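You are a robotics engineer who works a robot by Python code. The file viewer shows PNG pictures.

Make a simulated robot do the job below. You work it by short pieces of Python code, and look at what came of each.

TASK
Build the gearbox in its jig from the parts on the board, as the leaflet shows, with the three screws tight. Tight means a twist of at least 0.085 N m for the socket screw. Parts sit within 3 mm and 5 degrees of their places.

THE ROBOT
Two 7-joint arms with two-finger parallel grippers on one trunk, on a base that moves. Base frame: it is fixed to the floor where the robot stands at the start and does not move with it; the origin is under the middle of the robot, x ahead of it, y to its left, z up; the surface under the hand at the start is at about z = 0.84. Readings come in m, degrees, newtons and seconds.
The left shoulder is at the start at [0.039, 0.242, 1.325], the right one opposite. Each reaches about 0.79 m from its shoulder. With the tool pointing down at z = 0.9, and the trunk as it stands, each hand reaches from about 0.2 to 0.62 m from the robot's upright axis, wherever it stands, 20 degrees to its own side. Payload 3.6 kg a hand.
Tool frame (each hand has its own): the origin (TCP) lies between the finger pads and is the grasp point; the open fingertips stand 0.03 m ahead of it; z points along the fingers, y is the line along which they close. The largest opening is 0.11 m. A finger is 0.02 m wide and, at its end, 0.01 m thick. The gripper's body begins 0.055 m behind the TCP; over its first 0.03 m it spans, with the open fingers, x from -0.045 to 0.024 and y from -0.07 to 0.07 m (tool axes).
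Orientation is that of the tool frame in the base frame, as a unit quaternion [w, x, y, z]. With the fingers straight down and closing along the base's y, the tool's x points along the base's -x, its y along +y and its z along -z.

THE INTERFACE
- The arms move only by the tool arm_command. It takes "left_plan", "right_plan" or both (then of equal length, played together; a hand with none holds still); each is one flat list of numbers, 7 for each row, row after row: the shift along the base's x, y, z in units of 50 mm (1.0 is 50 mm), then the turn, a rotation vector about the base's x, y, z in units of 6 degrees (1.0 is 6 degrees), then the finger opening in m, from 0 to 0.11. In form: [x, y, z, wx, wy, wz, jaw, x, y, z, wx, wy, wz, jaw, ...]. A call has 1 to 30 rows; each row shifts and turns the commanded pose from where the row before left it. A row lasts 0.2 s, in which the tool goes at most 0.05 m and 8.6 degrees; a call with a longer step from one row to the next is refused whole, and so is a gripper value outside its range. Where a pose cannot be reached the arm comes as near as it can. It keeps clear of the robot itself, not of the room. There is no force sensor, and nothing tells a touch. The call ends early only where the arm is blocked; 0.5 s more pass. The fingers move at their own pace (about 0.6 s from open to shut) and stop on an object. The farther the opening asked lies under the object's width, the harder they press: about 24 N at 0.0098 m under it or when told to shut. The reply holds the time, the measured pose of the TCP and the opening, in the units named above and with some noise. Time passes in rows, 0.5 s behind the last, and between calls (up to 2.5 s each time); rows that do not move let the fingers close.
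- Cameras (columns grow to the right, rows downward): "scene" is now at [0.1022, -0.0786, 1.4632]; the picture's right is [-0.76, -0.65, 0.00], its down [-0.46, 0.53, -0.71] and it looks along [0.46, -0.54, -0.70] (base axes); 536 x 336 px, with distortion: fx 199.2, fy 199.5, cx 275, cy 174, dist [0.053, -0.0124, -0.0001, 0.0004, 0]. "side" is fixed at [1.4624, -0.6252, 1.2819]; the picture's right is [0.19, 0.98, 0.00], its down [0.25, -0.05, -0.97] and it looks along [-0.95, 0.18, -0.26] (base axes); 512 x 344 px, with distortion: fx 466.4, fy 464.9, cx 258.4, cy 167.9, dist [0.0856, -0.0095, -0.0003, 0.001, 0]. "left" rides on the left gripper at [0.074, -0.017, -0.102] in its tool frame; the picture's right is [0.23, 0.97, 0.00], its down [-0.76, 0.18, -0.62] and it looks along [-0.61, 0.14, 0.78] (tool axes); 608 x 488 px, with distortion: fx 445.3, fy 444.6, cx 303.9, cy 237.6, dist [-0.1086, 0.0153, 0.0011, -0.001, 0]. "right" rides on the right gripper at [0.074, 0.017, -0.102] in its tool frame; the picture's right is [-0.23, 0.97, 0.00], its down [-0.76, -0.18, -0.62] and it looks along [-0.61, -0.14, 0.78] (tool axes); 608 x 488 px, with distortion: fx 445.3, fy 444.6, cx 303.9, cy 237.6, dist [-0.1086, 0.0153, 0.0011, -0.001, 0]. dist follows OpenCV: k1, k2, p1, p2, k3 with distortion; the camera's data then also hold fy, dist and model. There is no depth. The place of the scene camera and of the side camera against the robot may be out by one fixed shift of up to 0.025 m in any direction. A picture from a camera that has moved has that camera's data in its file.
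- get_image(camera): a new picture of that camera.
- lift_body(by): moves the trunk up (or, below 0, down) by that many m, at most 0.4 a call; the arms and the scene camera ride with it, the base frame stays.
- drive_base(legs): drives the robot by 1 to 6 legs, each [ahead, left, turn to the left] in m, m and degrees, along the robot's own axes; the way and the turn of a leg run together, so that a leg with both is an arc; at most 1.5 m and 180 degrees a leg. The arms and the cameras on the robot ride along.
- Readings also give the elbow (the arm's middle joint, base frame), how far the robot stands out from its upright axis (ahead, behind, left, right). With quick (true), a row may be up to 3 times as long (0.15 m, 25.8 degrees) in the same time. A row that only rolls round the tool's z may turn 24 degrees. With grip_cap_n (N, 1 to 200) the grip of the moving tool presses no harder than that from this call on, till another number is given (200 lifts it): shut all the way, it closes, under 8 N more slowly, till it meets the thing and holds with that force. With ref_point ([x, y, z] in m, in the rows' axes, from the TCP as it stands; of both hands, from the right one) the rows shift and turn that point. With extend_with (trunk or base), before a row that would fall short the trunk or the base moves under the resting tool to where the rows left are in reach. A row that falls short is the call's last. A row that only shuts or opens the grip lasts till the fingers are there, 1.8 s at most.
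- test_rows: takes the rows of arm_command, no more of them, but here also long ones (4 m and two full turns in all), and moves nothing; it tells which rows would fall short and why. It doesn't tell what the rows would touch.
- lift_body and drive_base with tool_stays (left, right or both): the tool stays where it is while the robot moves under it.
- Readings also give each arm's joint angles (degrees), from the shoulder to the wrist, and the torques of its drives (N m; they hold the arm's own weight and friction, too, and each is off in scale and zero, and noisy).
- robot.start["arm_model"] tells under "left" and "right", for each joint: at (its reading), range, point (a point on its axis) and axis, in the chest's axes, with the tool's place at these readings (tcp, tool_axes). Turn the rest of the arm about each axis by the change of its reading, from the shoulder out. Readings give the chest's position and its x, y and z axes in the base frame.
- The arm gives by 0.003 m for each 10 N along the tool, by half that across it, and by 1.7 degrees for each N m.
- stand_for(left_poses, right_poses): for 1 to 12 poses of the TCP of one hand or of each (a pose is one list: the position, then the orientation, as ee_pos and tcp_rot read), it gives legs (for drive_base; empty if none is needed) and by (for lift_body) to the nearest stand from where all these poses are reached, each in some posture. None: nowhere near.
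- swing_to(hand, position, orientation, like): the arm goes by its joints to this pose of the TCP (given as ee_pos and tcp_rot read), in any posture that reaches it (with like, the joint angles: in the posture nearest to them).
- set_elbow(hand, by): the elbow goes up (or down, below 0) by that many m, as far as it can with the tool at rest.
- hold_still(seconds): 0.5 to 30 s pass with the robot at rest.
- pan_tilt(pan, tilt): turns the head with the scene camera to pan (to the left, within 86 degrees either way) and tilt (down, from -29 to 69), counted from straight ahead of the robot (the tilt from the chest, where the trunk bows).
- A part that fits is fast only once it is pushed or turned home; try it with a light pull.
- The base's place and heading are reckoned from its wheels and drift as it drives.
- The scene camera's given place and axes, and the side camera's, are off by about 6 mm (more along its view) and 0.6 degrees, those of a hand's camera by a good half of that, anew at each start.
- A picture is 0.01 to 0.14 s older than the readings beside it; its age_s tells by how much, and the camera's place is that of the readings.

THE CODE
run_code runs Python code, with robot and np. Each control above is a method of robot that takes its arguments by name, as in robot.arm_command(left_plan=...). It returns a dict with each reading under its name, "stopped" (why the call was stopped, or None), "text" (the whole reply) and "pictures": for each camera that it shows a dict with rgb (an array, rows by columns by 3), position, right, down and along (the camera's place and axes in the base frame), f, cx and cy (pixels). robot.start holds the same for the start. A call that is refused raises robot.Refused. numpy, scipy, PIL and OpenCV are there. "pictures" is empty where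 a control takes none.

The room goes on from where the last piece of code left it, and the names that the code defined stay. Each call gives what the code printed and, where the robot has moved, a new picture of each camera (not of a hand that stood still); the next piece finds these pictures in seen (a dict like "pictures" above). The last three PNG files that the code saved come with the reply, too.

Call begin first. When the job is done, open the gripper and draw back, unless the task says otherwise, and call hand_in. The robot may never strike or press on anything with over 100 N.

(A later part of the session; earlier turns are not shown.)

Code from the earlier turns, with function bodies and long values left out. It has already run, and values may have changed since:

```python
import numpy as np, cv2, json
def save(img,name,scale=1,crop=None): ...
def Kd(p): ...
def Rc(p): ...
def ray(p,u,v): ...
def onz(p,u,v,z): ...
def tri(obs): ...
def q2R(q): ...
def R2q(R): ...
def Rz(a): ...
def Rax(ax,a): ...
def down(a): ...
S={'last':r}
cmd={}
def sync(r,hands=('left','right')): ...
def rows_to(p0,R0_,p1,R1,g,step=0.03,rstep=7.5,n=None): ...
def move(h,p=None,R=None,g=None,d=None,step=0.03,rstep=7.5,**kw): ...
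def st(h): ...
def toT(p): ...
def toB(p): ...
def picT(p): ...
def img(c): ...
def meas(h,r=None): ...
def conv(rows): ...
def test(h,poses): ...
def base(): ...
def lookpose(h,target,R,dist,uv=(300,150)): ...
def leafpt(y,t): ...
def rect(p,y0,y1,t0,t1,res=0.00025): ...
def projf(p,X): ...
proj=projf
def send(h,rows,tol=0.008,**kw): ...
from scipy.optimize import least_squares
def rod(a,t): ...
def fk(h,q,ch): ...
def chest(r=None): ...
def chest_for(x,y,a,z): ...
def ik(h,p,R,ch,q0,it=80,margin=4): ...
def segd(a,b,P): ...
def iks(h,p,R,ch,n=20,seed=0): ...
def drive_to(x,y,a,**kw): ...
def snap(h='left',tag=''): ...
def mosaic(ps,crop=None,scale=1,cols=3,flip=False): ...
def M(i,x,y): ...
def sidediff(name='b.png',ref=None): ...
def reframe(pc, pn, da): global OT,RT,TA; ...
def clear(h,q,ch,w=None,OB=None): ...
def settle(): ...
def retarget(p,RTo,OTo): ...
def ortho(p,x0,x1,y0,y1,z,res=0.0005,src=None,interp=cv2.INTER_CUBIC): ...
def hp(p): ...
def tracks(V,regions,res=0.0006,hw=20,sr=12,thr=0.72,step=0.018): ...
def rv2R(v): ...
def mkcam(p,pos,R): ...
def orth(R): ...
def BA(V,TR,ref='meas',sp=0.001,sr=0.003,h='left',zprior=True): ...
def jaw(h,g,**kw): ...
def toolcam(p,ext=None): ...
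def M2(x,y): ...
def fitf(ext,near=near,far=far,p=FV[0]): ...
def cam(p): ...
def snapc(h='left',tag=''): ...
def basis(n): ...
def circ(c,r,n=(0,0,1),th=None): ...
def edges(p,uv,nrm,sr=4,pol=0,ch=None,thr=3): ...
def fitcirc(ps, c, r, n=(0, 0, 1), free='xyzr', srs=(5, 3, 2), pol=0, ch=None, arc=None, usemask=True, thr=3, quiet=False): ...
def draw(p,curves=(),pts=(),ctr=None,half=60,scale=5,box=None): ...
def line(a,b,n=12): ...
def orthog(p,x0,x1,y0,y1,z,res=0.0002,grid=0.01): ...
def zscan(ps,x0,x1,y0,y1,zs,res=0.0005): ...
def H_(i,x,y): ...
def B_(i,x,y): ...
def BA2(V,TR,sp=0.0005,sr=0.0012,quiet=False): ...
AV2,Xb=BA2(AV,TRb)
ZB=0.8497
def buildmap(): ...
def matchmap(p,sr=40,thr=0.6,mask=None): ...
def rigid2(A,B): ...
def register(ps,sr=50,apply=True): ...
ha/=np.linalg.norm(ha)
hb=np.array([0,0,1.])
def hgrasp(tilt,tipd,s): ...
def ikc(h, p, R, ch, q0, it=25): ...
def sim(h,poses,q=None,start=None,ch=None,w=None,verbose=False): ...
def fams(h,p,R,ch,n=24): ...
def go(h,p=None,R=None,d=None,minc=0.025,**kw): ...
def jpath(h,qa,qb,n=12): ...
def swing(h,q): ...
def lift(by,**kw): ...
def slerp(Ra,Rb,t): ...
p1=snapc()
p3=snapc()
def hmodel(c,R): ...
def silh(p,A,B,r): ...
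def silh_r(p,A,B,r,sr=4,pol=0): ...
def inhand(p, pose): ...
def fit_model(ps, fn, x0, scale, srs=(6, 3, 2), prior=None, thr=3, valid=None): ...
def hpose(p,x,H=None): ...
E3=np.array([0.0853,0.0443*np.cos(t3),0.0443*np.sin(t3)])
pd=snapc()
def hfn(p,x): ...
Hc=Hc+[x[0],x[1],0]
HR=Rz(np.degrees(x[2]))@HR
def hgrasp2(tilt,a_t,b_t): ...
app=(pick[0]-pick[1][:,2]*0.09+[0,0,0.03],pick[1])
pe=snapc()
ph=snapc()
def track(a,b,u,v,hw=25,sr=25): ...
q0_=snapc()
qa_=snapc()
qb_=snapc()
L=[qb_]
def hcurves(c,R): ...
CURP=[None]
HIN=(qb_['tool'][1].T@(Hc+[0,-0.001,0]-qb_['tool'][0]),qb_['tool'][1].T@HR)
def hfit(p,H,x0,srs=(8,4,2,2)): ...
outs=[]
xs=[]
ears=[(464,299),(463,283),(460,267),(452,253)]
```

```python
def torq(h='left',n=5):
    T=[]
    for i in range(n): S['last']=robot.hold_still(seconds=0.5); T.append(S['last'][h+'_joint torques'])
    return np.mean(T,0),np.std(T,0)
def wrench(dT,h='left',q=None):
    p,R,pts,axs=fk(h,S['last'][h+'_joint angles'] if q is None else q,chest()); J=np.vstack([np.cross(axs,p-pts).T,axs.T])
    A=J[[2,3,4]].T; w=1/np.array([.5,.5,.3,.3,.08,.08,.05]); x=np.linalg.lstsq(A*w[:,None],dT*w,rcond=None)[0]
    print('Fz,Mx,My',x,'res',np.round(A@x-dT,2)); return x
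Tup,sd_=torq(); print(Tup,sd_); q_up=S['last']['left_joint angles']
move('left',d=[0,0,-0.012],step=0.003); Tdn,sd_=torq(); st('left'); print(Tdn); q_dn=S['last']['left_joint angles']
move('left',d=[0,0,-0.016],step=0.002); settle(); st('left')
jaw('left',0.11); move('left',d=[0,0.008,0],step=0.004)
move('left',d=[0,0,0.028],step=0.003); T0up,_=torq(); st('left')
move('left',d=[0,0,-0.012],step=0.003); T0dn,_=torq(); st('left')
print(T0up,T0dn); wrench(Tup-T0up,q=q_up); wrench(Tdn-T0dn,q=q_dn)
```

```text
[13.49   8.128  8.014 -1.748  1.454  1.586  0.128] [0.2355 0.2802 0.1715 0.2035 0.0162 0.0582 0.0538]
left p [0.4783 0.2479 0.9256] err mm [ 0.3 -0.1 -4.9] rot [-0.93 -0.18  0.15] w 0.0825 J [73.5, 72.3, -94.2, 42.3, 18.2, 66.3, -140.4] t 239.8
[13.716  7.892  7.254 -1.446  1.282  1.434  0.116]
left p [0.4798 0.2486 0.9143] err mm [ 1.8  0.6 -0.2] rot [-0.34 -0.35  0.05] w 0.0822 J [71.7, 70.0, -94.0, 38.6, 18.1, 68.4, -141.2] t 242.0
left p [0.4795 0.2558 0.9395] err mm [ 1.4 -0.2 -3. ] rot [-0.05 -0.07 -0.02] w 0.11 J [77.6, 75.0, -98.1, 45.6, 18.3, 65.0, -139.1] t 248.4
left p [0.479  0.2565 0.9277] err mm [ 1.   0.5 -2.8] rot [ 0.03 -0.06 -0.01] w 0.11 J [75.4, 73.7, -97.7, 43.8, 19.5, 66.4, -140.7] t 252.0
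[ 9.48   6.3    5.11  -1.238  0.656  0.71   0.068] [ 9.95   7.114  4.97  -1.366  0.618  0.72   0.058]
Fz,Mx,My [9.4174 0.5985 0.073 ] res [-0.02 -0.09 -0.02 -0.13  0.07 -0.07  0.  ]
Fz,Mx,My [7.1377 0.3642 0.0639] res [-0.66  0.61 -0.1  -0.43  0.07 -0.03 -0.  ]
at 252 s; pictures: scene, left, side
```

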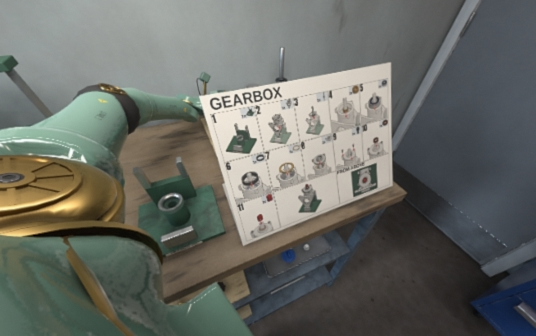

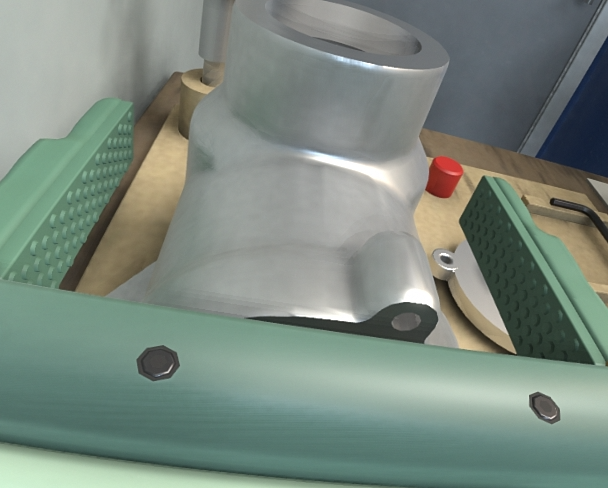

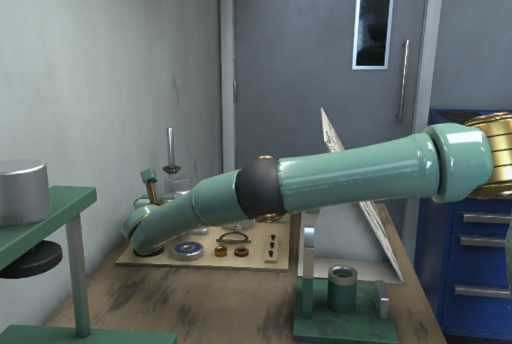

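```python
go('left',app[0]+[0,0,0.01],app[1],step=0.02,minc=0.015); settle(); pi_=snapc(); st('left')
def arc(ctr,r,u,v,t0,t1,n): t=np.radians(np.linspace(t0,t1,n)); return ctr+r*(np.cos(t)[:,None]*u+np.sin(t)[:,None]*v)
def hfull(c,R,s):
    a,b,cc=R.T; O=c+a*0.0853; N=c+b*s[3]
    Ls=[(arc(O+s[4]*(np.cos(t)*b+np.sin(t)*cc),s[5],b,cc,0,330,12),1) for t in np.radians(np.array([-134.8,105.2,-14.8]))]
    Ls+=[(arc(O,s[0],b,cc,t0,t0+85,24),0) for t0 in(3,123,243)]
    Ls+=[(arc(O,s[1],b,cc,0,355,60),0),(arc(N,s[2],a,cc,0,355,60),0),(arc(N,0.0225,a,cc,0,355,48),0)]
    return Ls
s0=np.array([0.040,0.0327,0.0306,0.0645,0.0443,0.0021])
views=[pe,pd,p1,p3,AV2[0],AV2[5]]
Hs=[(Hc,HR),(Hc,HR)]+[(np.array([0.4795,0.2187,0.9045]),np.stack([ha,hb,np.cross(ha,hb)],1))]*4
def fn(p,x):
    k=[i for i,v in enumerate(views) if v is p][0]; return hfull(Hs[k][0]+x[6+4*k:9+4*k],Rz(np.degrees(x[9+4*k]))@Hs[k][1],x[:6])
x=fit_model(views,fn,np.r_[s0,np.zeros(24)],[.001]*6+[.001,.001,.001,.01]*6,srs=(4,3,2,2),prior=[.002]*6+[.0008,.0008,.0008,.003]*6)
HS=x[:6]; print(HS*1000); print(np.round(x[6:].reshape(-1,4)*1000,1))
x=fit_model([pi_],lambda p,x:hfull(Hc+x[:3],Rz(np.degrees(x[3]))@HR,HS),[0,0.001,0,0],[.001,.001,.001,.01],srs=(8,4,2,2),prior=[.004,.004,.001,.02]); print(x*1000)
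Hc2=Hc+x[:3]; HR2=Rz(np.degrees(x[3]))@HR
save(draw(pi_,[a for a,_ in hfull(Hc2,HR2,HS)],box=(100,0,500,360),scale=3),'a.png')
```

```text
left p [0.4768 0.3416 0.9546] err mm [ 0.1  0.7 -2.3] rot [-0.21 -0.09 -0.02] w 0.11 J [72.7, 88.3, -96.2, 56.6, 17.9, 69.7, -142.7] t 254.0
fit med 0.15 inl 1226/1318
[41.3571 33.4386 30.7911 66.4349 45.0039  2.2714]
[[ 1.1 -0.7 -2.4  1.6]
 [-0.2 -2.1 -2.6  2.3]
 [ 0.4 -1.8 -4.3 -4.1]
 [ 0.3 -1.4 -2.9 -4.2]
 [ 1.3 -1.7 -2.6 -4. ]
 [ 0.9 -2.7 -2.1 -3.4]]
fit med 0.21 inl 237/254
[ 1.1167 -3.2058 -2.2901  1.054 ]
at 254 s; pictures: scene, left, side, a.png
```

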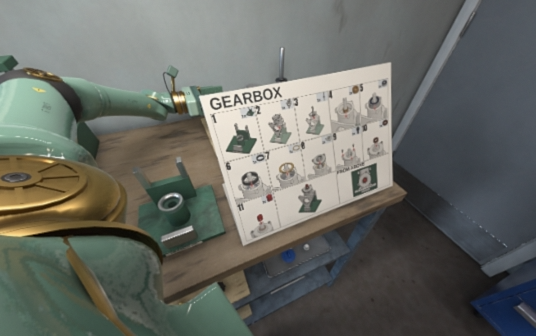

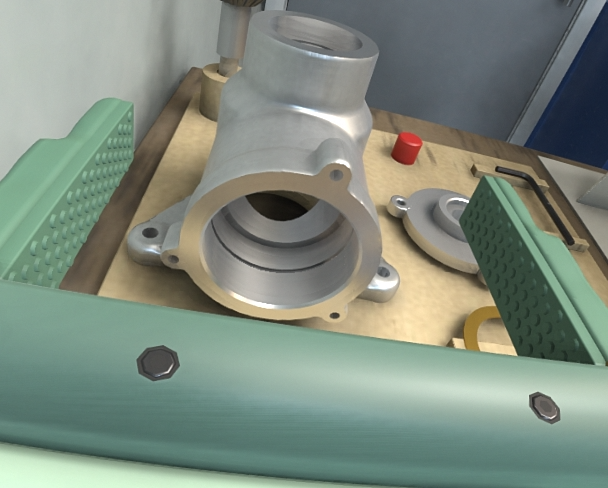

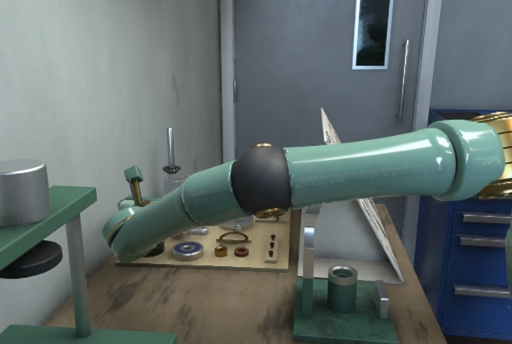

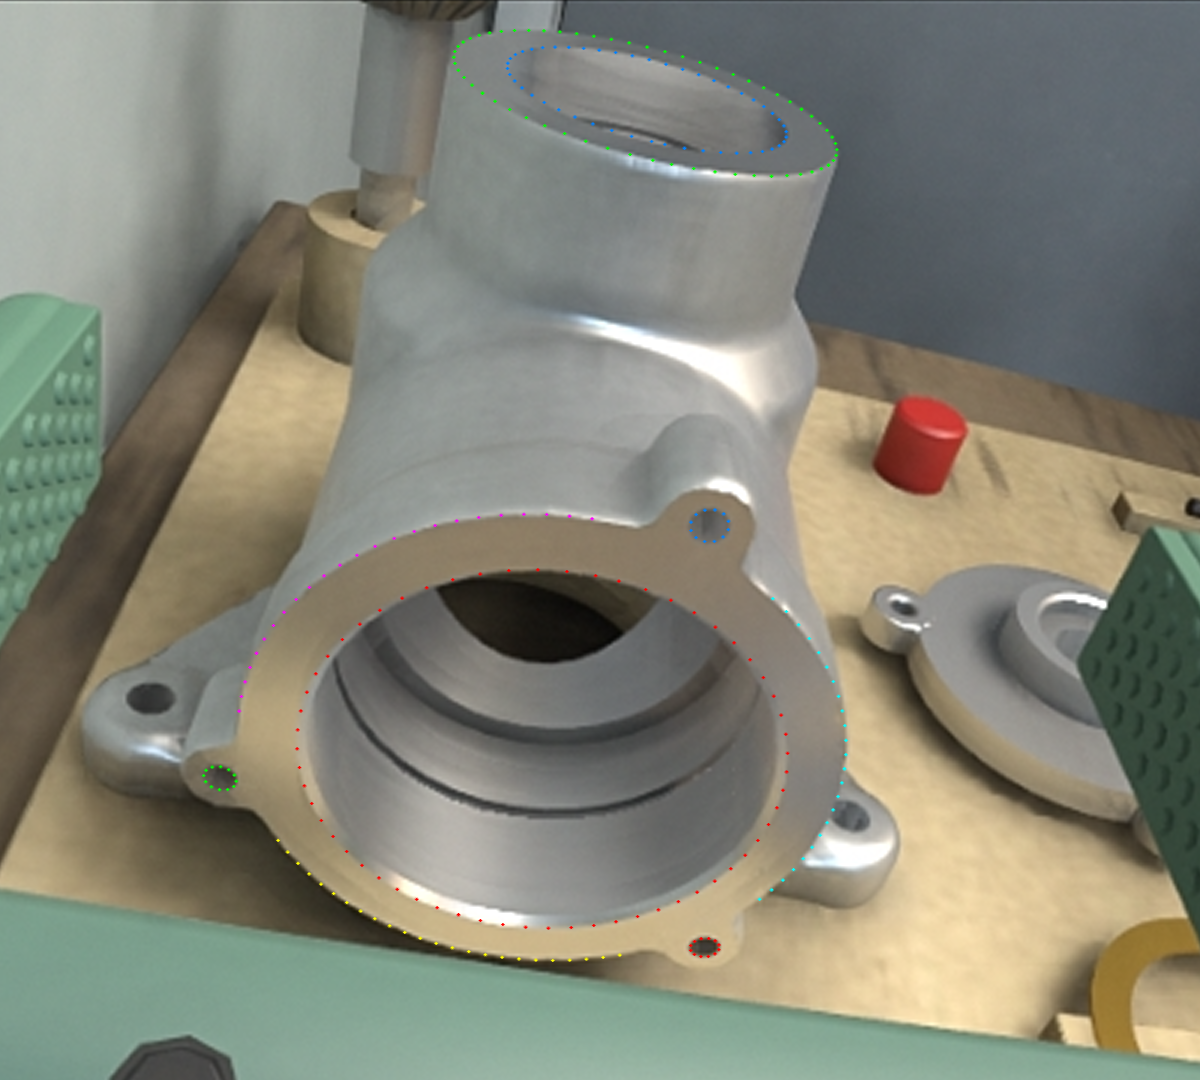

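```python
def hfull(c,R,s):
    a,b,cc=R.T; O=c+a*s[6]; N=c+b*s[3]
    Ls=[(arc(O+s[4]*(np.cos(t)*b+np.sin(t)*cc),s[5],b,cc,0,330,12),1) for t in np.radians(np.array([-134.8,105.2,-14.8]))]
    Ls+=[(arc(O,s[0],b,cc,t0,t0+85,24),0) for t0 in(3,123,243)]
    Ls+=[(arc(O,s[1],b,cc,0,355,60),0),(arc(N,s[2],a,cc,0,355,60),0),(arc(N,s[7],a,cc,0,355,48),0)]
    return Ls
views=[pe,pd,p1,p3,AV2[0],AV2[5],AV2[1],AV2[2],AV2[3],pi_]; grp=[1,1,0,0,0,0,0,0,0,2]
Hbase=np.array([0.4795,0.2187,0.9045]); HRb=np.stack([ha,hb,np.cross(ha,hb)],1)
def fn(p,x):
    k=[i for i,v in enumerate(views) if v is p][0]; G=x[9+3*grp[k]:12+3*grp[k]]
    return hfull(Hbase+[G[0],G[1],x[8]]+x[18+3*k:21+3*k],Rz(np.degrees(G[2]))@HRb,x[:8])
x0=np.r_[0.0408,0.033,0.0306,0.065,0.0444,0.0022,0.0853,0.0225,0, 0,0,0, 0,0.001,0, 0,-0.0005,0, np.zeros(30)]
x=fit_model(views,fn,x0,[.001]*9+[.001,.001,.01]*3+[.001]*30,srs=(5,3,2,2),prior=[.003]*9+[.003,.003,.03]*3+[.0003]*30)
HS=x[:8]; print(HS*1000,x[8]*1000,x[9:18]*1000); print(np.round(x[18:].reshape(-1,3)*1000,1).tolist())
Hc=Hbase+[x[15],x[16],x[8]]; HR=Rz(np.degrees(x[17]))@HRb; print(Hc,HR[:,0])
BF=Hc[2]-ZB; TIP=np.array([-0.0995,-BF,0])
gp,gR=hgrasp2(2.5,HS[6]-0.0853+0.0315,0.0075); pick=(Hc+HR@gp,HR@gR)
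def tiparc(th,tipxy,lift_=0,G=None):
    G=G or (gp,gR); R=HR@rv2R([0,0,np.radians(th)]); c=np.r_[tipxy,ZB+lift_]-R@TIP; return c+R@G[0],R@G[1]
tip0=(Hc+HR@TIP)[:2]; print(tip0,BF)
ARC=[tiparc(th,tip0+(np.array([0.455,0.285])-tip0)*(1-np.cos(np.radians(th))*0.55-0.45*(1-th/72))/(1-np.cos(np.radians(72))*0.55)) for th in range(0,73,12)]
for a in ARC: print(a[0])
print(sim('left',[pick]+ARC,verbose=True,w=0.083)); print(test('left',[pick]+ARC))
```

```text
fit med 0.14 inl 1986/2148
[41.074  33.1913 30.5643 66.2266 44.6967  2.2734 84.1872 22.4946] -1.541201787730143 [ 0.2719  0.288  -4.854  -0.1463  1.0969  1.2644  0.6833 -0.4397 -0.4577]
[[0.9, 1.0, -0.2], [-0.4, -0.4, 0.8], [0.0, 0.1, -0.6], [0.1, 0.1, -0.1], [-0.1, 0.1, 0.4], [-0.1, -0.3, 0.2], [0.1, 0.1, -0.4], [-0.1, -0.2, -0.1], [0.0, -0.0, 0.2], [0.0, 0.0, -0.0]]
[0.4802 0.2183 0.903 ] [-0.0205  0.9998  0.    ]
[0.4822 0.1188] 0.053258798212269864
[0.4796 0.2486 0.9105]
[0.477  0.2506 0.9361]
[0.4738 0.2523 0.958 ]
[0.47   0.2542 0.9752]
[0.4656 0.257  0.9869]
[0.4607 0.2613 0.9926]
[0.4554 0.2674 0.992 ]
   [  70.   70.  -92.   38.   17.   68. -140.] [0.25 0.56 1.05] True 0.024
   [  69.   70.  -90.   38.   16.   68. -140.] [0.25 0.56 1.04] True 0.024
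   [  82.   78.  -95.   51.   -1.   53. -120.] [0.25 0.59 1.08] True 0.058
   [  96.   81. -100.   57.  -30.   50.  -94.] [0.25 0.6  1.11] True 0.064
   [ 107.   80. -102.   58.  -59.   58.  -74.] [0.25 0.6  1.12] True 0.068
   [ 114.   76. -103.   56.  -79.   71.  -66.] [0.25 0.58 1.13] True 0.071
   [ 118.   71. -105.   52.  -93.   85.  -66.] [0.25 0.55 1.15] True 0.069
   [ 120.   65. -109.   46. -103.   97.  -69.] [0.25 0.52 1.16] True 0.046
(True, 0.024, array([ 120.,   65., -109.,   46., -103.,   97.,  -69.]), 30)
every row is in reach
at 254 s; pictures: scene, side
```

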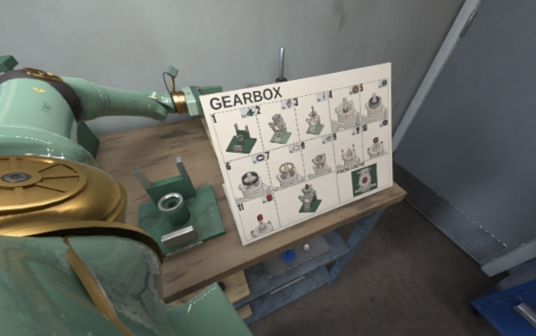

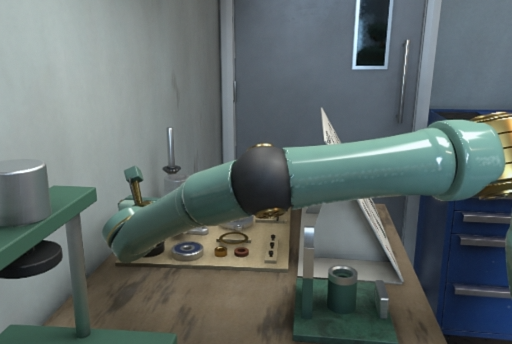

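```python
cmd['left']=(cmd['left'][0]+[0.0011,-0.0001,-0.0024],cmd['left'][1])
go('left',pick[0]+[0,0.04,0.012],pick[1],step=0.015,minc=0.015); st('left')
go('left',pick[0]+[0,0.006,0.004],pick[1],step=0.008,minc=0.015); settle(); st('left'); ph=snapc()
go('left',pick[0]+[0,-0.0015,0.0005],pick[1],step=0.002,minc=0.015); settle(); st('left'); pj=snapc()
jaw('left',0.09); jaw('left',0.0); settle(); st('left'); pk=snapc()
HIN=(pk['tool'][1].T@(Hc+[0,-0.001,0]-pk['tool'][0]),pk['tool'][1].T@HR)
def hcurves(c,R):
    a,b,cc=R.T; O=c+a*HS[6]; N=c+b*HS[3]; t=np.radians(-14.8)
    return [(arc(O+HS[4]*(np.cos(t)*b+np.sin(t)*cc),HS[5],b,cc,0,345,24),0),(arc(O,HS[0],b,cc,-3,40,24),0),(arc(O,HS[1],b,cc,-40,40,24),0),(arc(N,HS[2],a,cc,-120,60,40),0)]+[(silh(CURP[0],c+b*0.045,c+b*0.062,HS[2])[0],0)]
x=hfit(pk,HIN,np.zeros(6)); print(np.round(x[:3]*1000,1),np.round(np.degrees(x[3:]),2))
save(mosaic([draw(ph,[a for a,_ in hfull(Hc,HR,HS)],box=(100,0,560,360),scale=1.7),draw(pk,[a for a,_ in hcurves(*hpose(pk,x,HIN))],box=(100,0,560,360),scale=1.7)],cols=2),'a.png')
```

```text
left p [0.4794 0.2889 0.9232] err mm [-0.2  0.2  0.7] rot [-0.05 -0.07 -0.13] w 0.11 J [70.8, 77.3, -95.3, 46.1, 19.6, 69.6, -143.3] t 255.5
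left p [0.48   0.2534 0.9145] err mm [ 0.5 -1.3  0. ] rot [-0.05 -0.07 -0.13] w 0.11 J [76.0, 71.3, -101.8, 40.4, 22.2, 69.1, -142.7] t 257.4
left p [0.4804 0.2471 0.9118] err mm [ 0.8 -0.1  0.8] rot [-0.05 -0.07  0.03] w 0.11 J [75.5, 69.6, -101.7, 38.1, 22.1, 69.7, -142.4] t 259.1
left p [0.4803 0.248  0.9103] err mm [ 0.7  0.8 -0.7] rot [-0.22 -0.01 -0.21] w 0.0828 J [75.5, 69.5, -101.6, 38.0, 22.1, 69.9, -142.4] t 261.2
fit med 0.33 inl 47/61
[ 1.1 -1.4 -0.7] [0.62 0.04 0.84]
at 261 s; pictures: scene, left, side, a.png
```

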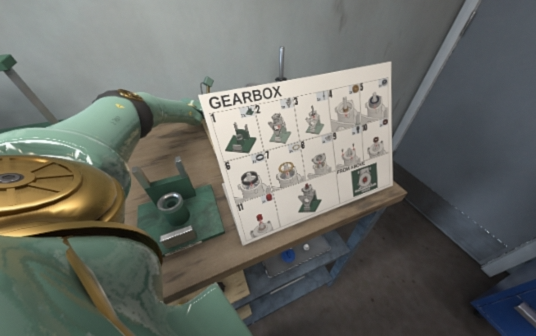

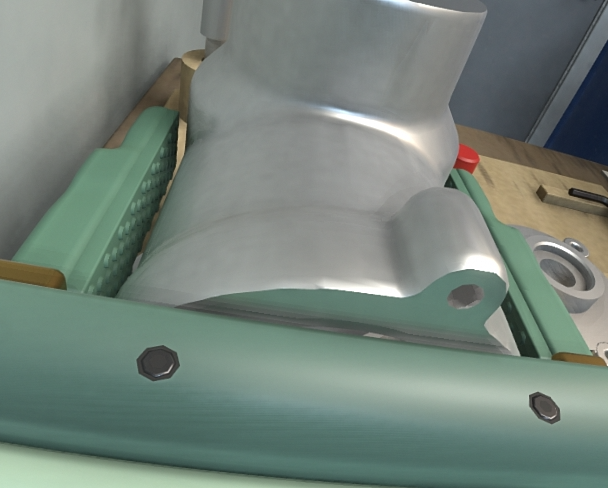

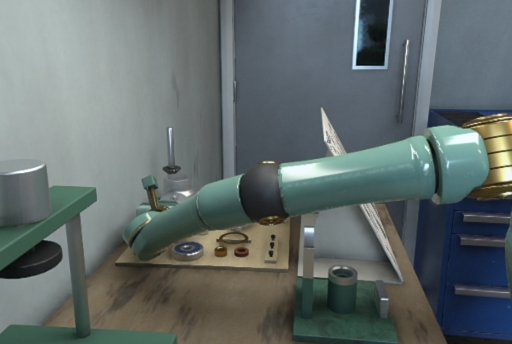

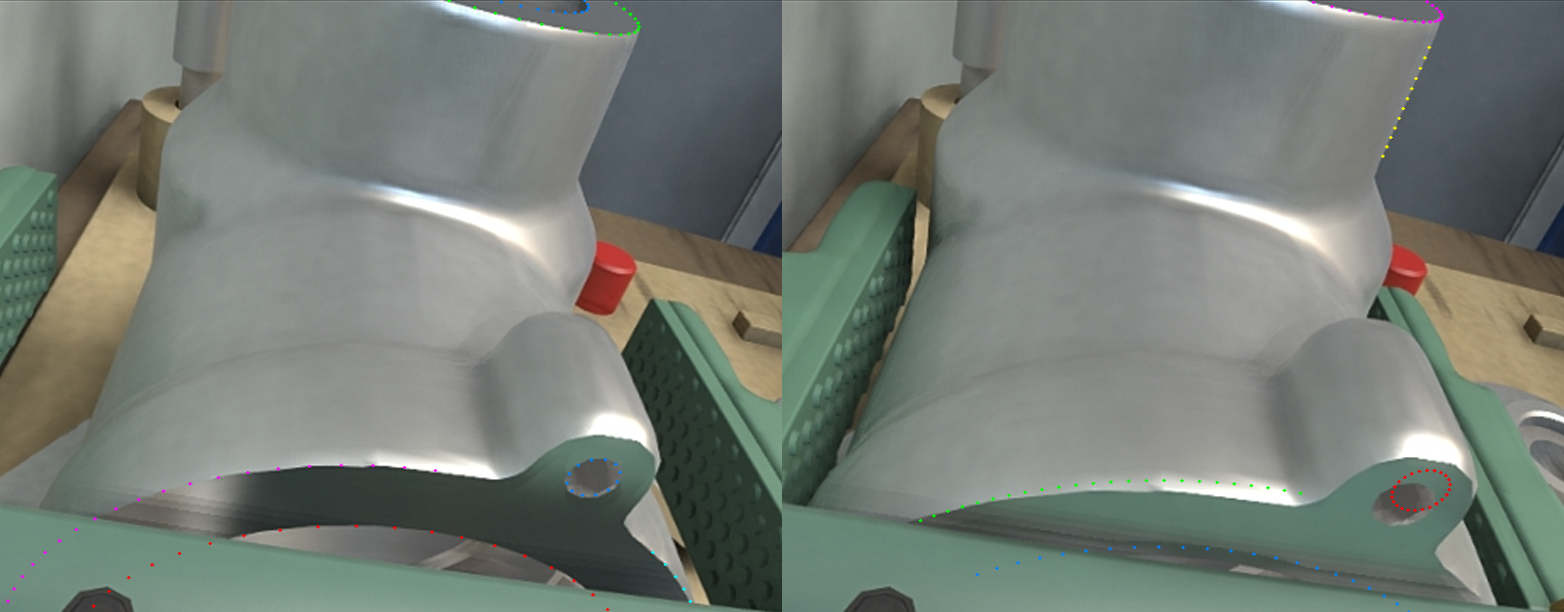

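```python
L=[pk]
for a in ARC[1:4]:
    move('left',a[0]+[0.0005,0,0.001],a[1],step=0.006,rstep=2); settle(); st('left'); L.append(snapc())
save(mosaic(L,(60,0,608,360),1.4,2),'a.png'); save(img('side')['rgb'],'b.png',4,(80,130,300,290))
```

```text
left p [0.4782 0.2504 0.9355] err mm [ 0.6 -0.2 -1.6] rot [-0.26 -0.22 -0.16] w 0.0829 J [90.4, 77.6, -106.5, 50.9, 4.5, 54.2, -123.3] t 263.4
left p [0.4751 0.2512 0.9549] err mm [ 0.8 -1.1 -4.1] rot [-0.47  0.06  0.07] w 0.0829 J [106.0, 80.4, -112.4, 56.8, -23.8, 48.8, -96.9] t 265.4
left p [0.4721 0.2534 0.9754] err mm [ 1.7 -0.8 -0.8] rot [ 0.09  0.24 -0.33] w 0.0829 J [119.1, 79.1, -117.3, 57.4, -52.9, 57.1, -76.4] t 267.6
at 268 s; pictures: scene, left, side, a.png, b.png
```

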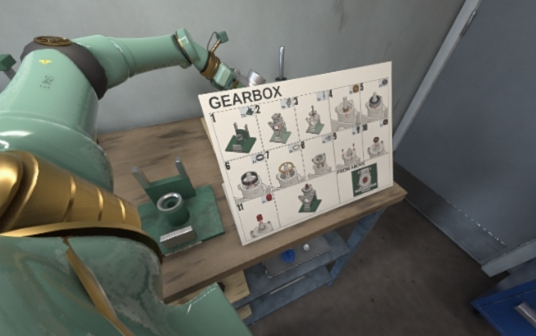

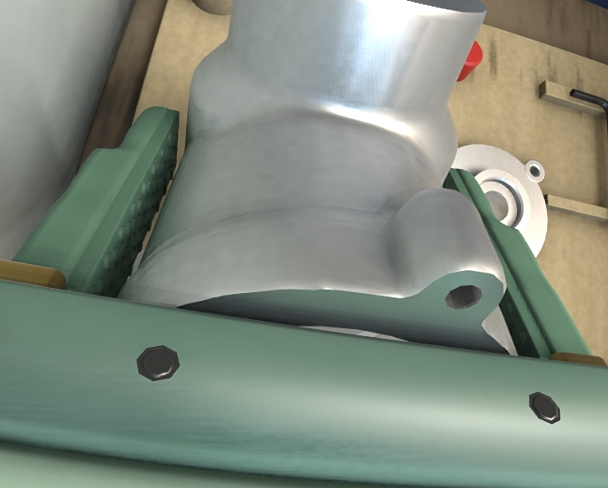

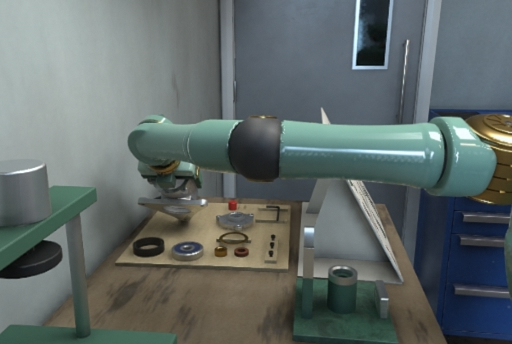

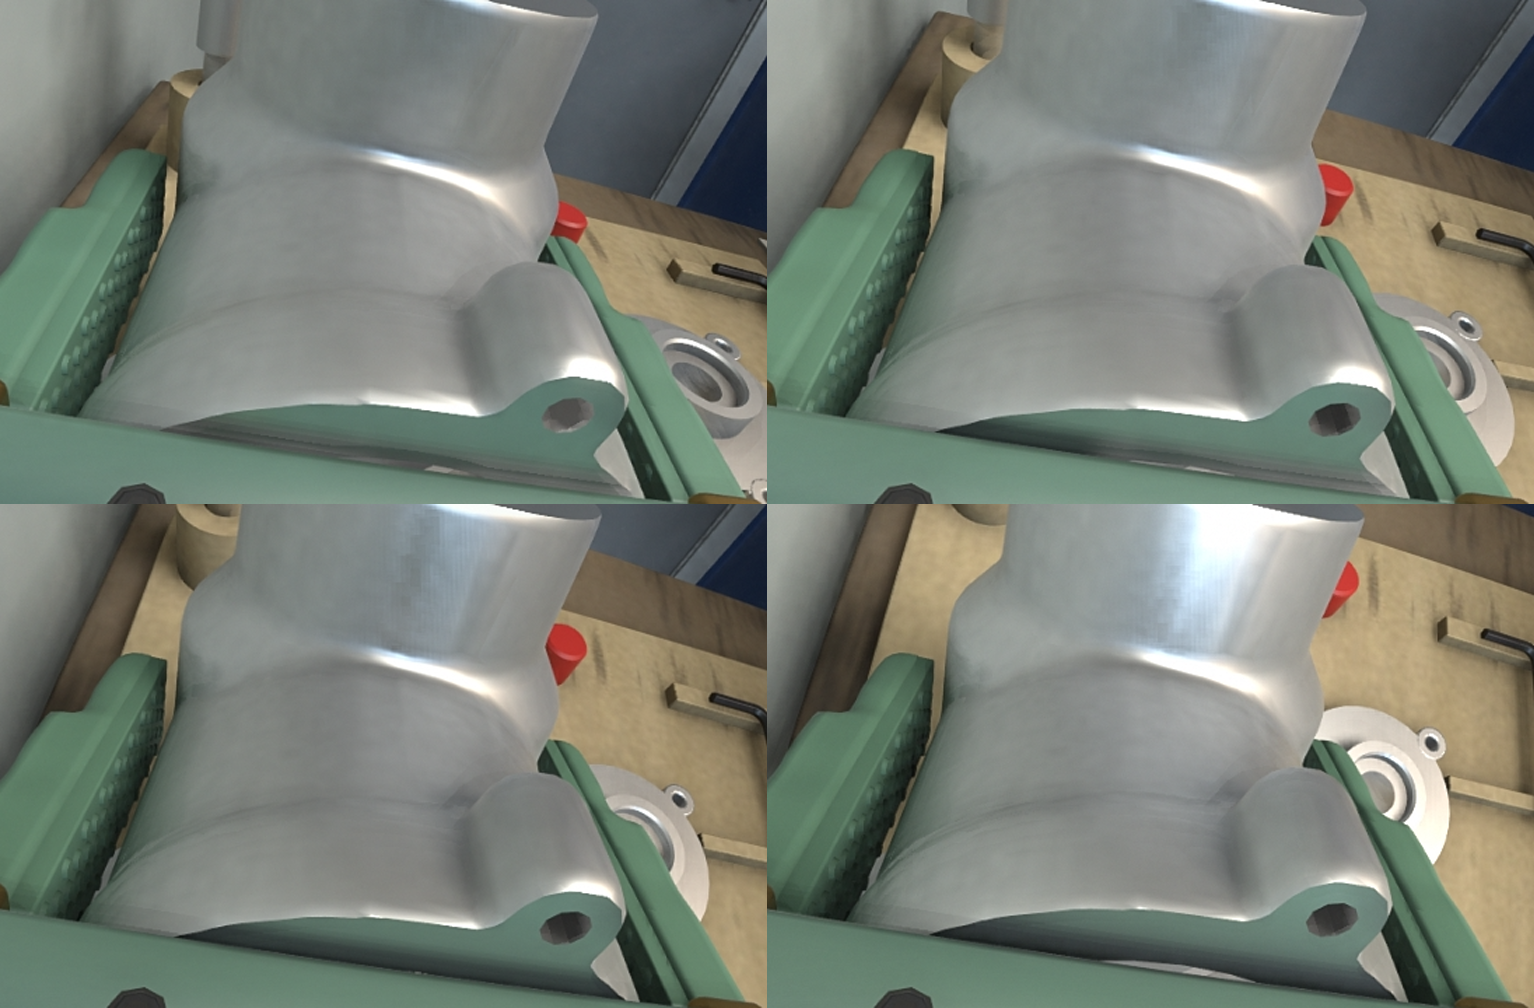

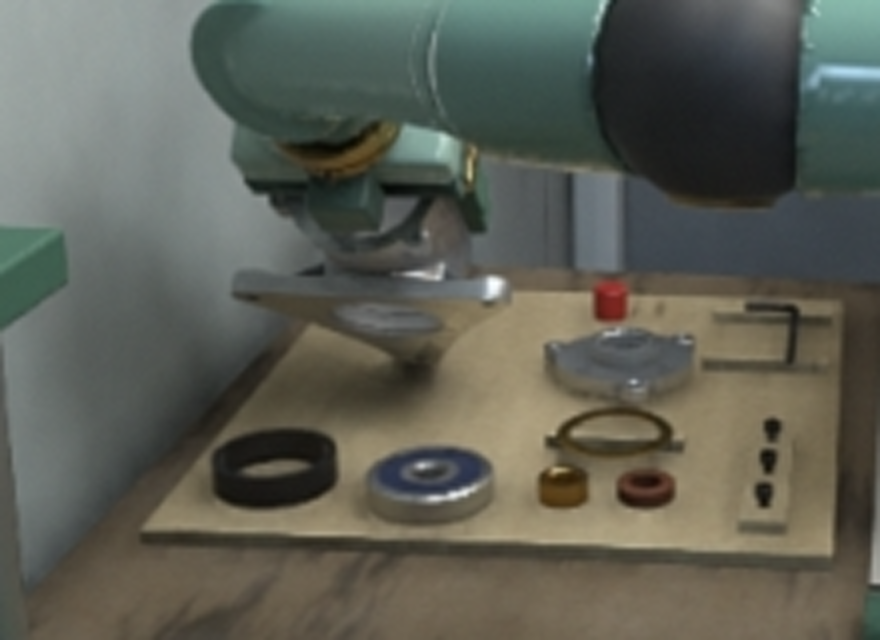

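```python
def earpos(p,guess=(464,297),rad=26):
    # dark hole in the ear: centroid of the region that differs from the face round it
    u,v=guess; W=p['rgb'][v-rad:v+rad+1,u-rad:u+rad+1].astype(np.float32); gch=cv2.GaussianBlur(W[...,1]-W[...,0],(0,0),1)
    T_=cv2.GaussianBlur(cv2.ellipse(np.ones((37,49),np.float32),(24,18),(17,12),-20,0,360,0,-1),(0,0),1.5)
    W=p['rgb'][v-50:v+51,u-50:u+51].astype(np.float32); c=cv2.matchTemplate(W[...,1]-W[...,0],T_,cv2.TM_CCOEFF_NORMED); i,j=np.unravel_index(c.argmax(),c.shape)
    return int(u-50+j+24),int(v-50+i+18),round(float(c.max()),2)
print([earpos(p) for p in L])
L=[]
for a in ARC[4:]:
    move('left',a[0]+[0.0005,0,0.0015],a[1],step=0.006,rstep=2); settle(); st('left'); L.append(snapc()); print(earpos(L[-1]))
move('left',d=[0,0,0.008],step=0.002); settle(); st('left'); L.append(snapc()); print(earpos(L[-1]))
S['last']=robot.hold_still(seconds=2); L.append(snapc()); print(earpos(L[-1]))
save(mosaic(L[1:],(60,0,608,360),1.4,2),'a.png'); save(img('side')['rgb'],'b.png',4,(80,130,300,290))
```

```text
[(465, 296, 0.96), (465, 299, 0.95), (463, 303, 0.95), (463, 297, 0.96)]
left p [0.4656 0.2559 0.9875] err mm [-0.5 -1.2 -0.9] rot [-0.08 -0.14 -0.02] w 0.0829 J [126.9, 75.3, -121.4, 56.1, -70.8, 68.0, -67.4] t 270.4
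(463, 293, 0.96)
left p [0.4624 0.2617 0.9943] err mm [1.2 0.4 0.2] rot [0.03 0.06 0.05] w 0.0829 J [130.7, 69.5, -126.0, 52.2, -81.3, 80.0, -65.6] t 272.5
(463, 286, 0.95)
left p [0.4577 0.2673 0.9921] err mm [ 1.9 -0.1 -1.4] rot [-0.02  0.37  0.14] w 0.0829 J [128.1, 63.0, -125.9, 45.1, -90.3, 92.7, -68.8] t 274.6
(461, 304, 0.9)
left p [0.4586 0.2675 1.    ] err mm [ 2.7  0.1 -1.5] rot [-0.11  0.13  0.17] w 0.0829 J [129.0, 62.7, -126.1, 44.7, -90.9, 93.8, -69.3] t 276.1
(461, 300, 0.89)
(461, 300, 0.89)
at 278 s; pictures: scene, left, side, a.png, b.png
```

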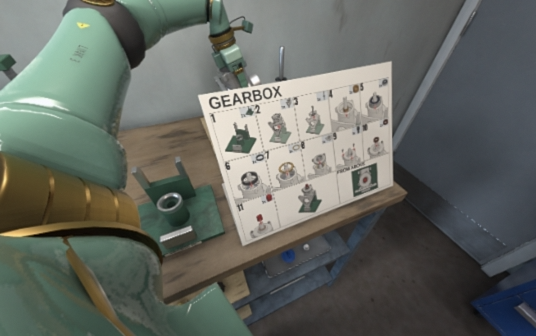

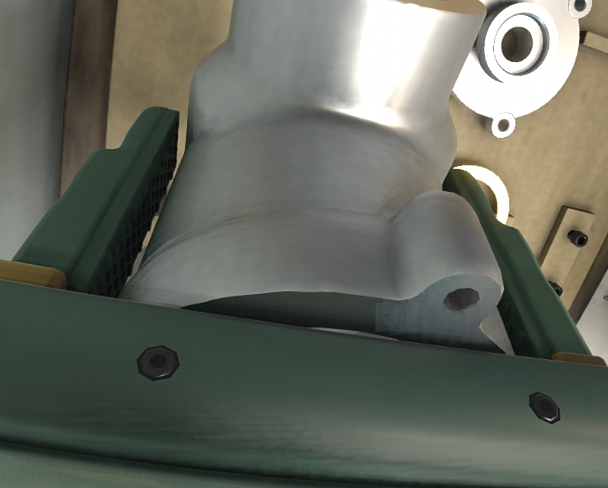

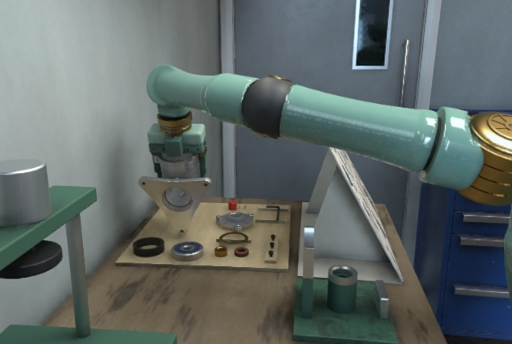

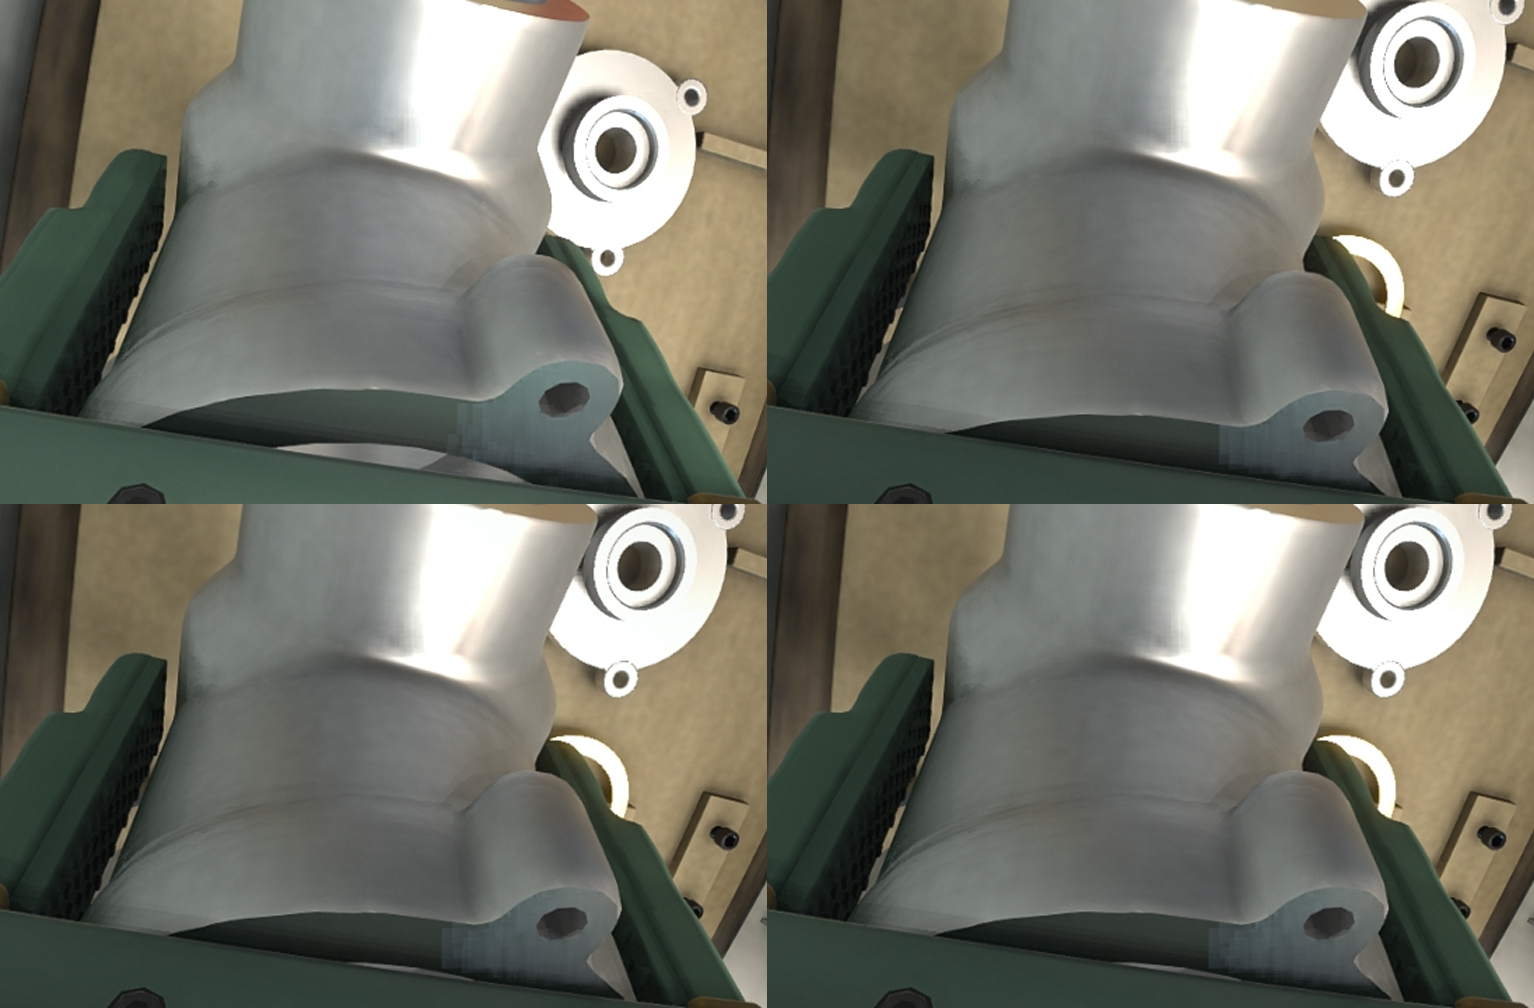

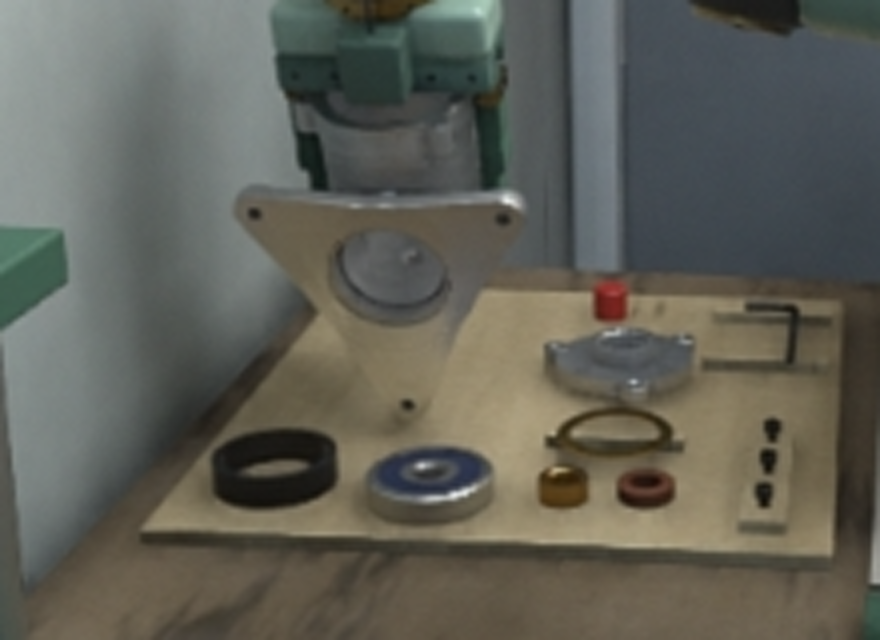

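```python
W=[tiparc(75,[0.45,0.295],0.035),tiparc(75,[0.40,0.50],0.035),tiparc(78,[0.38,0.55],0.0)]
print(sim('left',W+[tiparc(90,[0.38,0.57],0.0)],verbose=True,w=0.083))
for w in W:
    go('left',*w,step=0.012,rstep=2); print(earpos(snapc()))
for th in(84,90):
    go('left',*tiparc(th,[0.38,0.56],0.0),step=0.006,rstep=1.5); settle(); st('left'); pu=snapc(); print(earpos(pu))
```

```text
[ 131.   61. -125.   43.  -98.  101.  -71.] [0.24 0.51 1.18] True 0.046
   [ 131.  103.  -92.   89. -138.  132.  -80.] [0.22 0.71 1.09] True 0.077
   [ 122.  112.  -90.   97. -135.  126.  -78.] [0.2  0.75 1.09] True 0.078
   [ 107.  106.  -84.   95. -139.  130.  -76.] [0.21 0.73 1.11] True 0.082
(True, 0.046, array([ 107.,  106.,  -84.,   95., -139.,  130.,  -76.]), 22)
(461, 295, 0.75)
(461, 290, 0.85)
(461, 290, 0.81)
left p [0.3822 0.514  0.9843] err mm [ 1.2  0.8 -0.9] rot [0.   0.33 0.04] w 0.0825 J [123.8, 108.7, -93.4, 95.3, -141.8, 132.4, -80.4] t 286.7
(458, 321, 0.79)
left p [0.3827 0.4998 0.9796] err mm [1.5 0.5 0. ] rot [0.03 0.03 0.05] w 0.0825 J [119.7, 104.2, -93.5, 94.3, -144.5, 134.4, -78.8] t 288.5
(457, 321, 0.62)
at 288 s; pictures: scene, left, side
```

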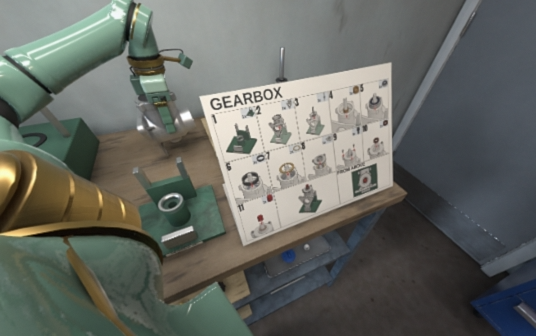

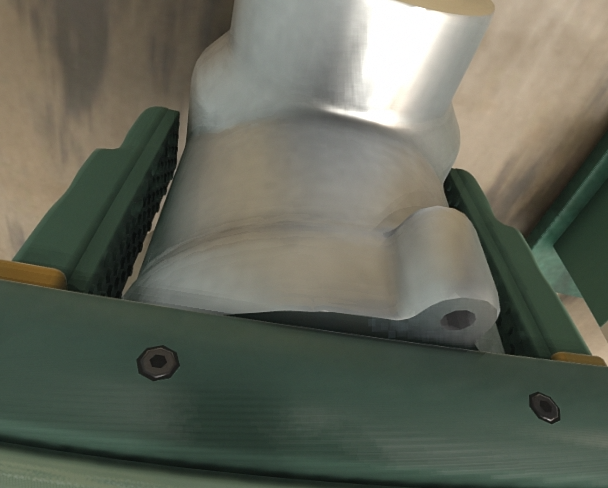

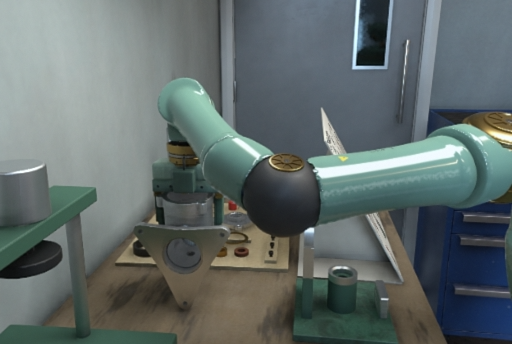

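```python
def hfit2(p,H,ear,neckpts,th0=0):
    CURP[0]=p
    def f(y):
        c,R=hpose(p,y,H); a,b,cc=R.T; t=np.radians(-14.8); E=c+a*HS[6]+HS[4]*(np.cos(t)*b+np.sin(t)*cc)
        uv=proj(p,circ(c+b*HS[3],HS[2],b,np.linspace(0,6.28,1500)))
        return np.r_[proj(p,E)[0]-ear,[np.linalg.norm(uv-q,axis=1).min() for q in neckpts],y[:3]/[.01,.01,.001],y[3:]/[.01,.01,.2]]
    y=least_squares(f,[0,0,0,0,0,np.radians(th0)],x_scale=[.001]*3+[.01]*3).x; print(np.round(y[:3]*1000,1),np.round(np.degrees(y[3:]),2))
    x=fit_model([p],lambda p,x:hcurves(*hpose(p,x,H)),y,[.001]*3+[.02]*3,srs=(2,2,2),prior=[.002,.002,.001,.01,.01,.03]); print(np.round(x[:3]*1000,1),np.round(np.degrees(x[3:]),2))
    return x
save(mosaic([pu['rgb'][0:120,380:520],pu['rgb'][250:370,380:520]],None,6,2),'b.png')
x=hfit2(pu,HIN,(457.5,321),[(493,8),(470,15),(420,6)],-3)
c,R=hpose(pu,x,HIN); print(c,R)
save(draw(pu,[a for a,_ in hcurves(c,R)],box=(100,0,560,360),scale=3),'a.png')
```

```text
[0.5 1.  0.7] [ 0.03 -0.18 -3.4 ]
fit med 0.19 inl 72/72
[0.2 0.8 0.2] [-0.08 -0.52 -3.36]
[0.382  0.5072 0.949 ] [[ 0.0063  0.0213  0.9998]
 [ 0.055  -0.9983  0.021 ]
 [ 0.9985  0.0549 -0.0075]]
at 288 s; pictures: b.png, a.png
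```

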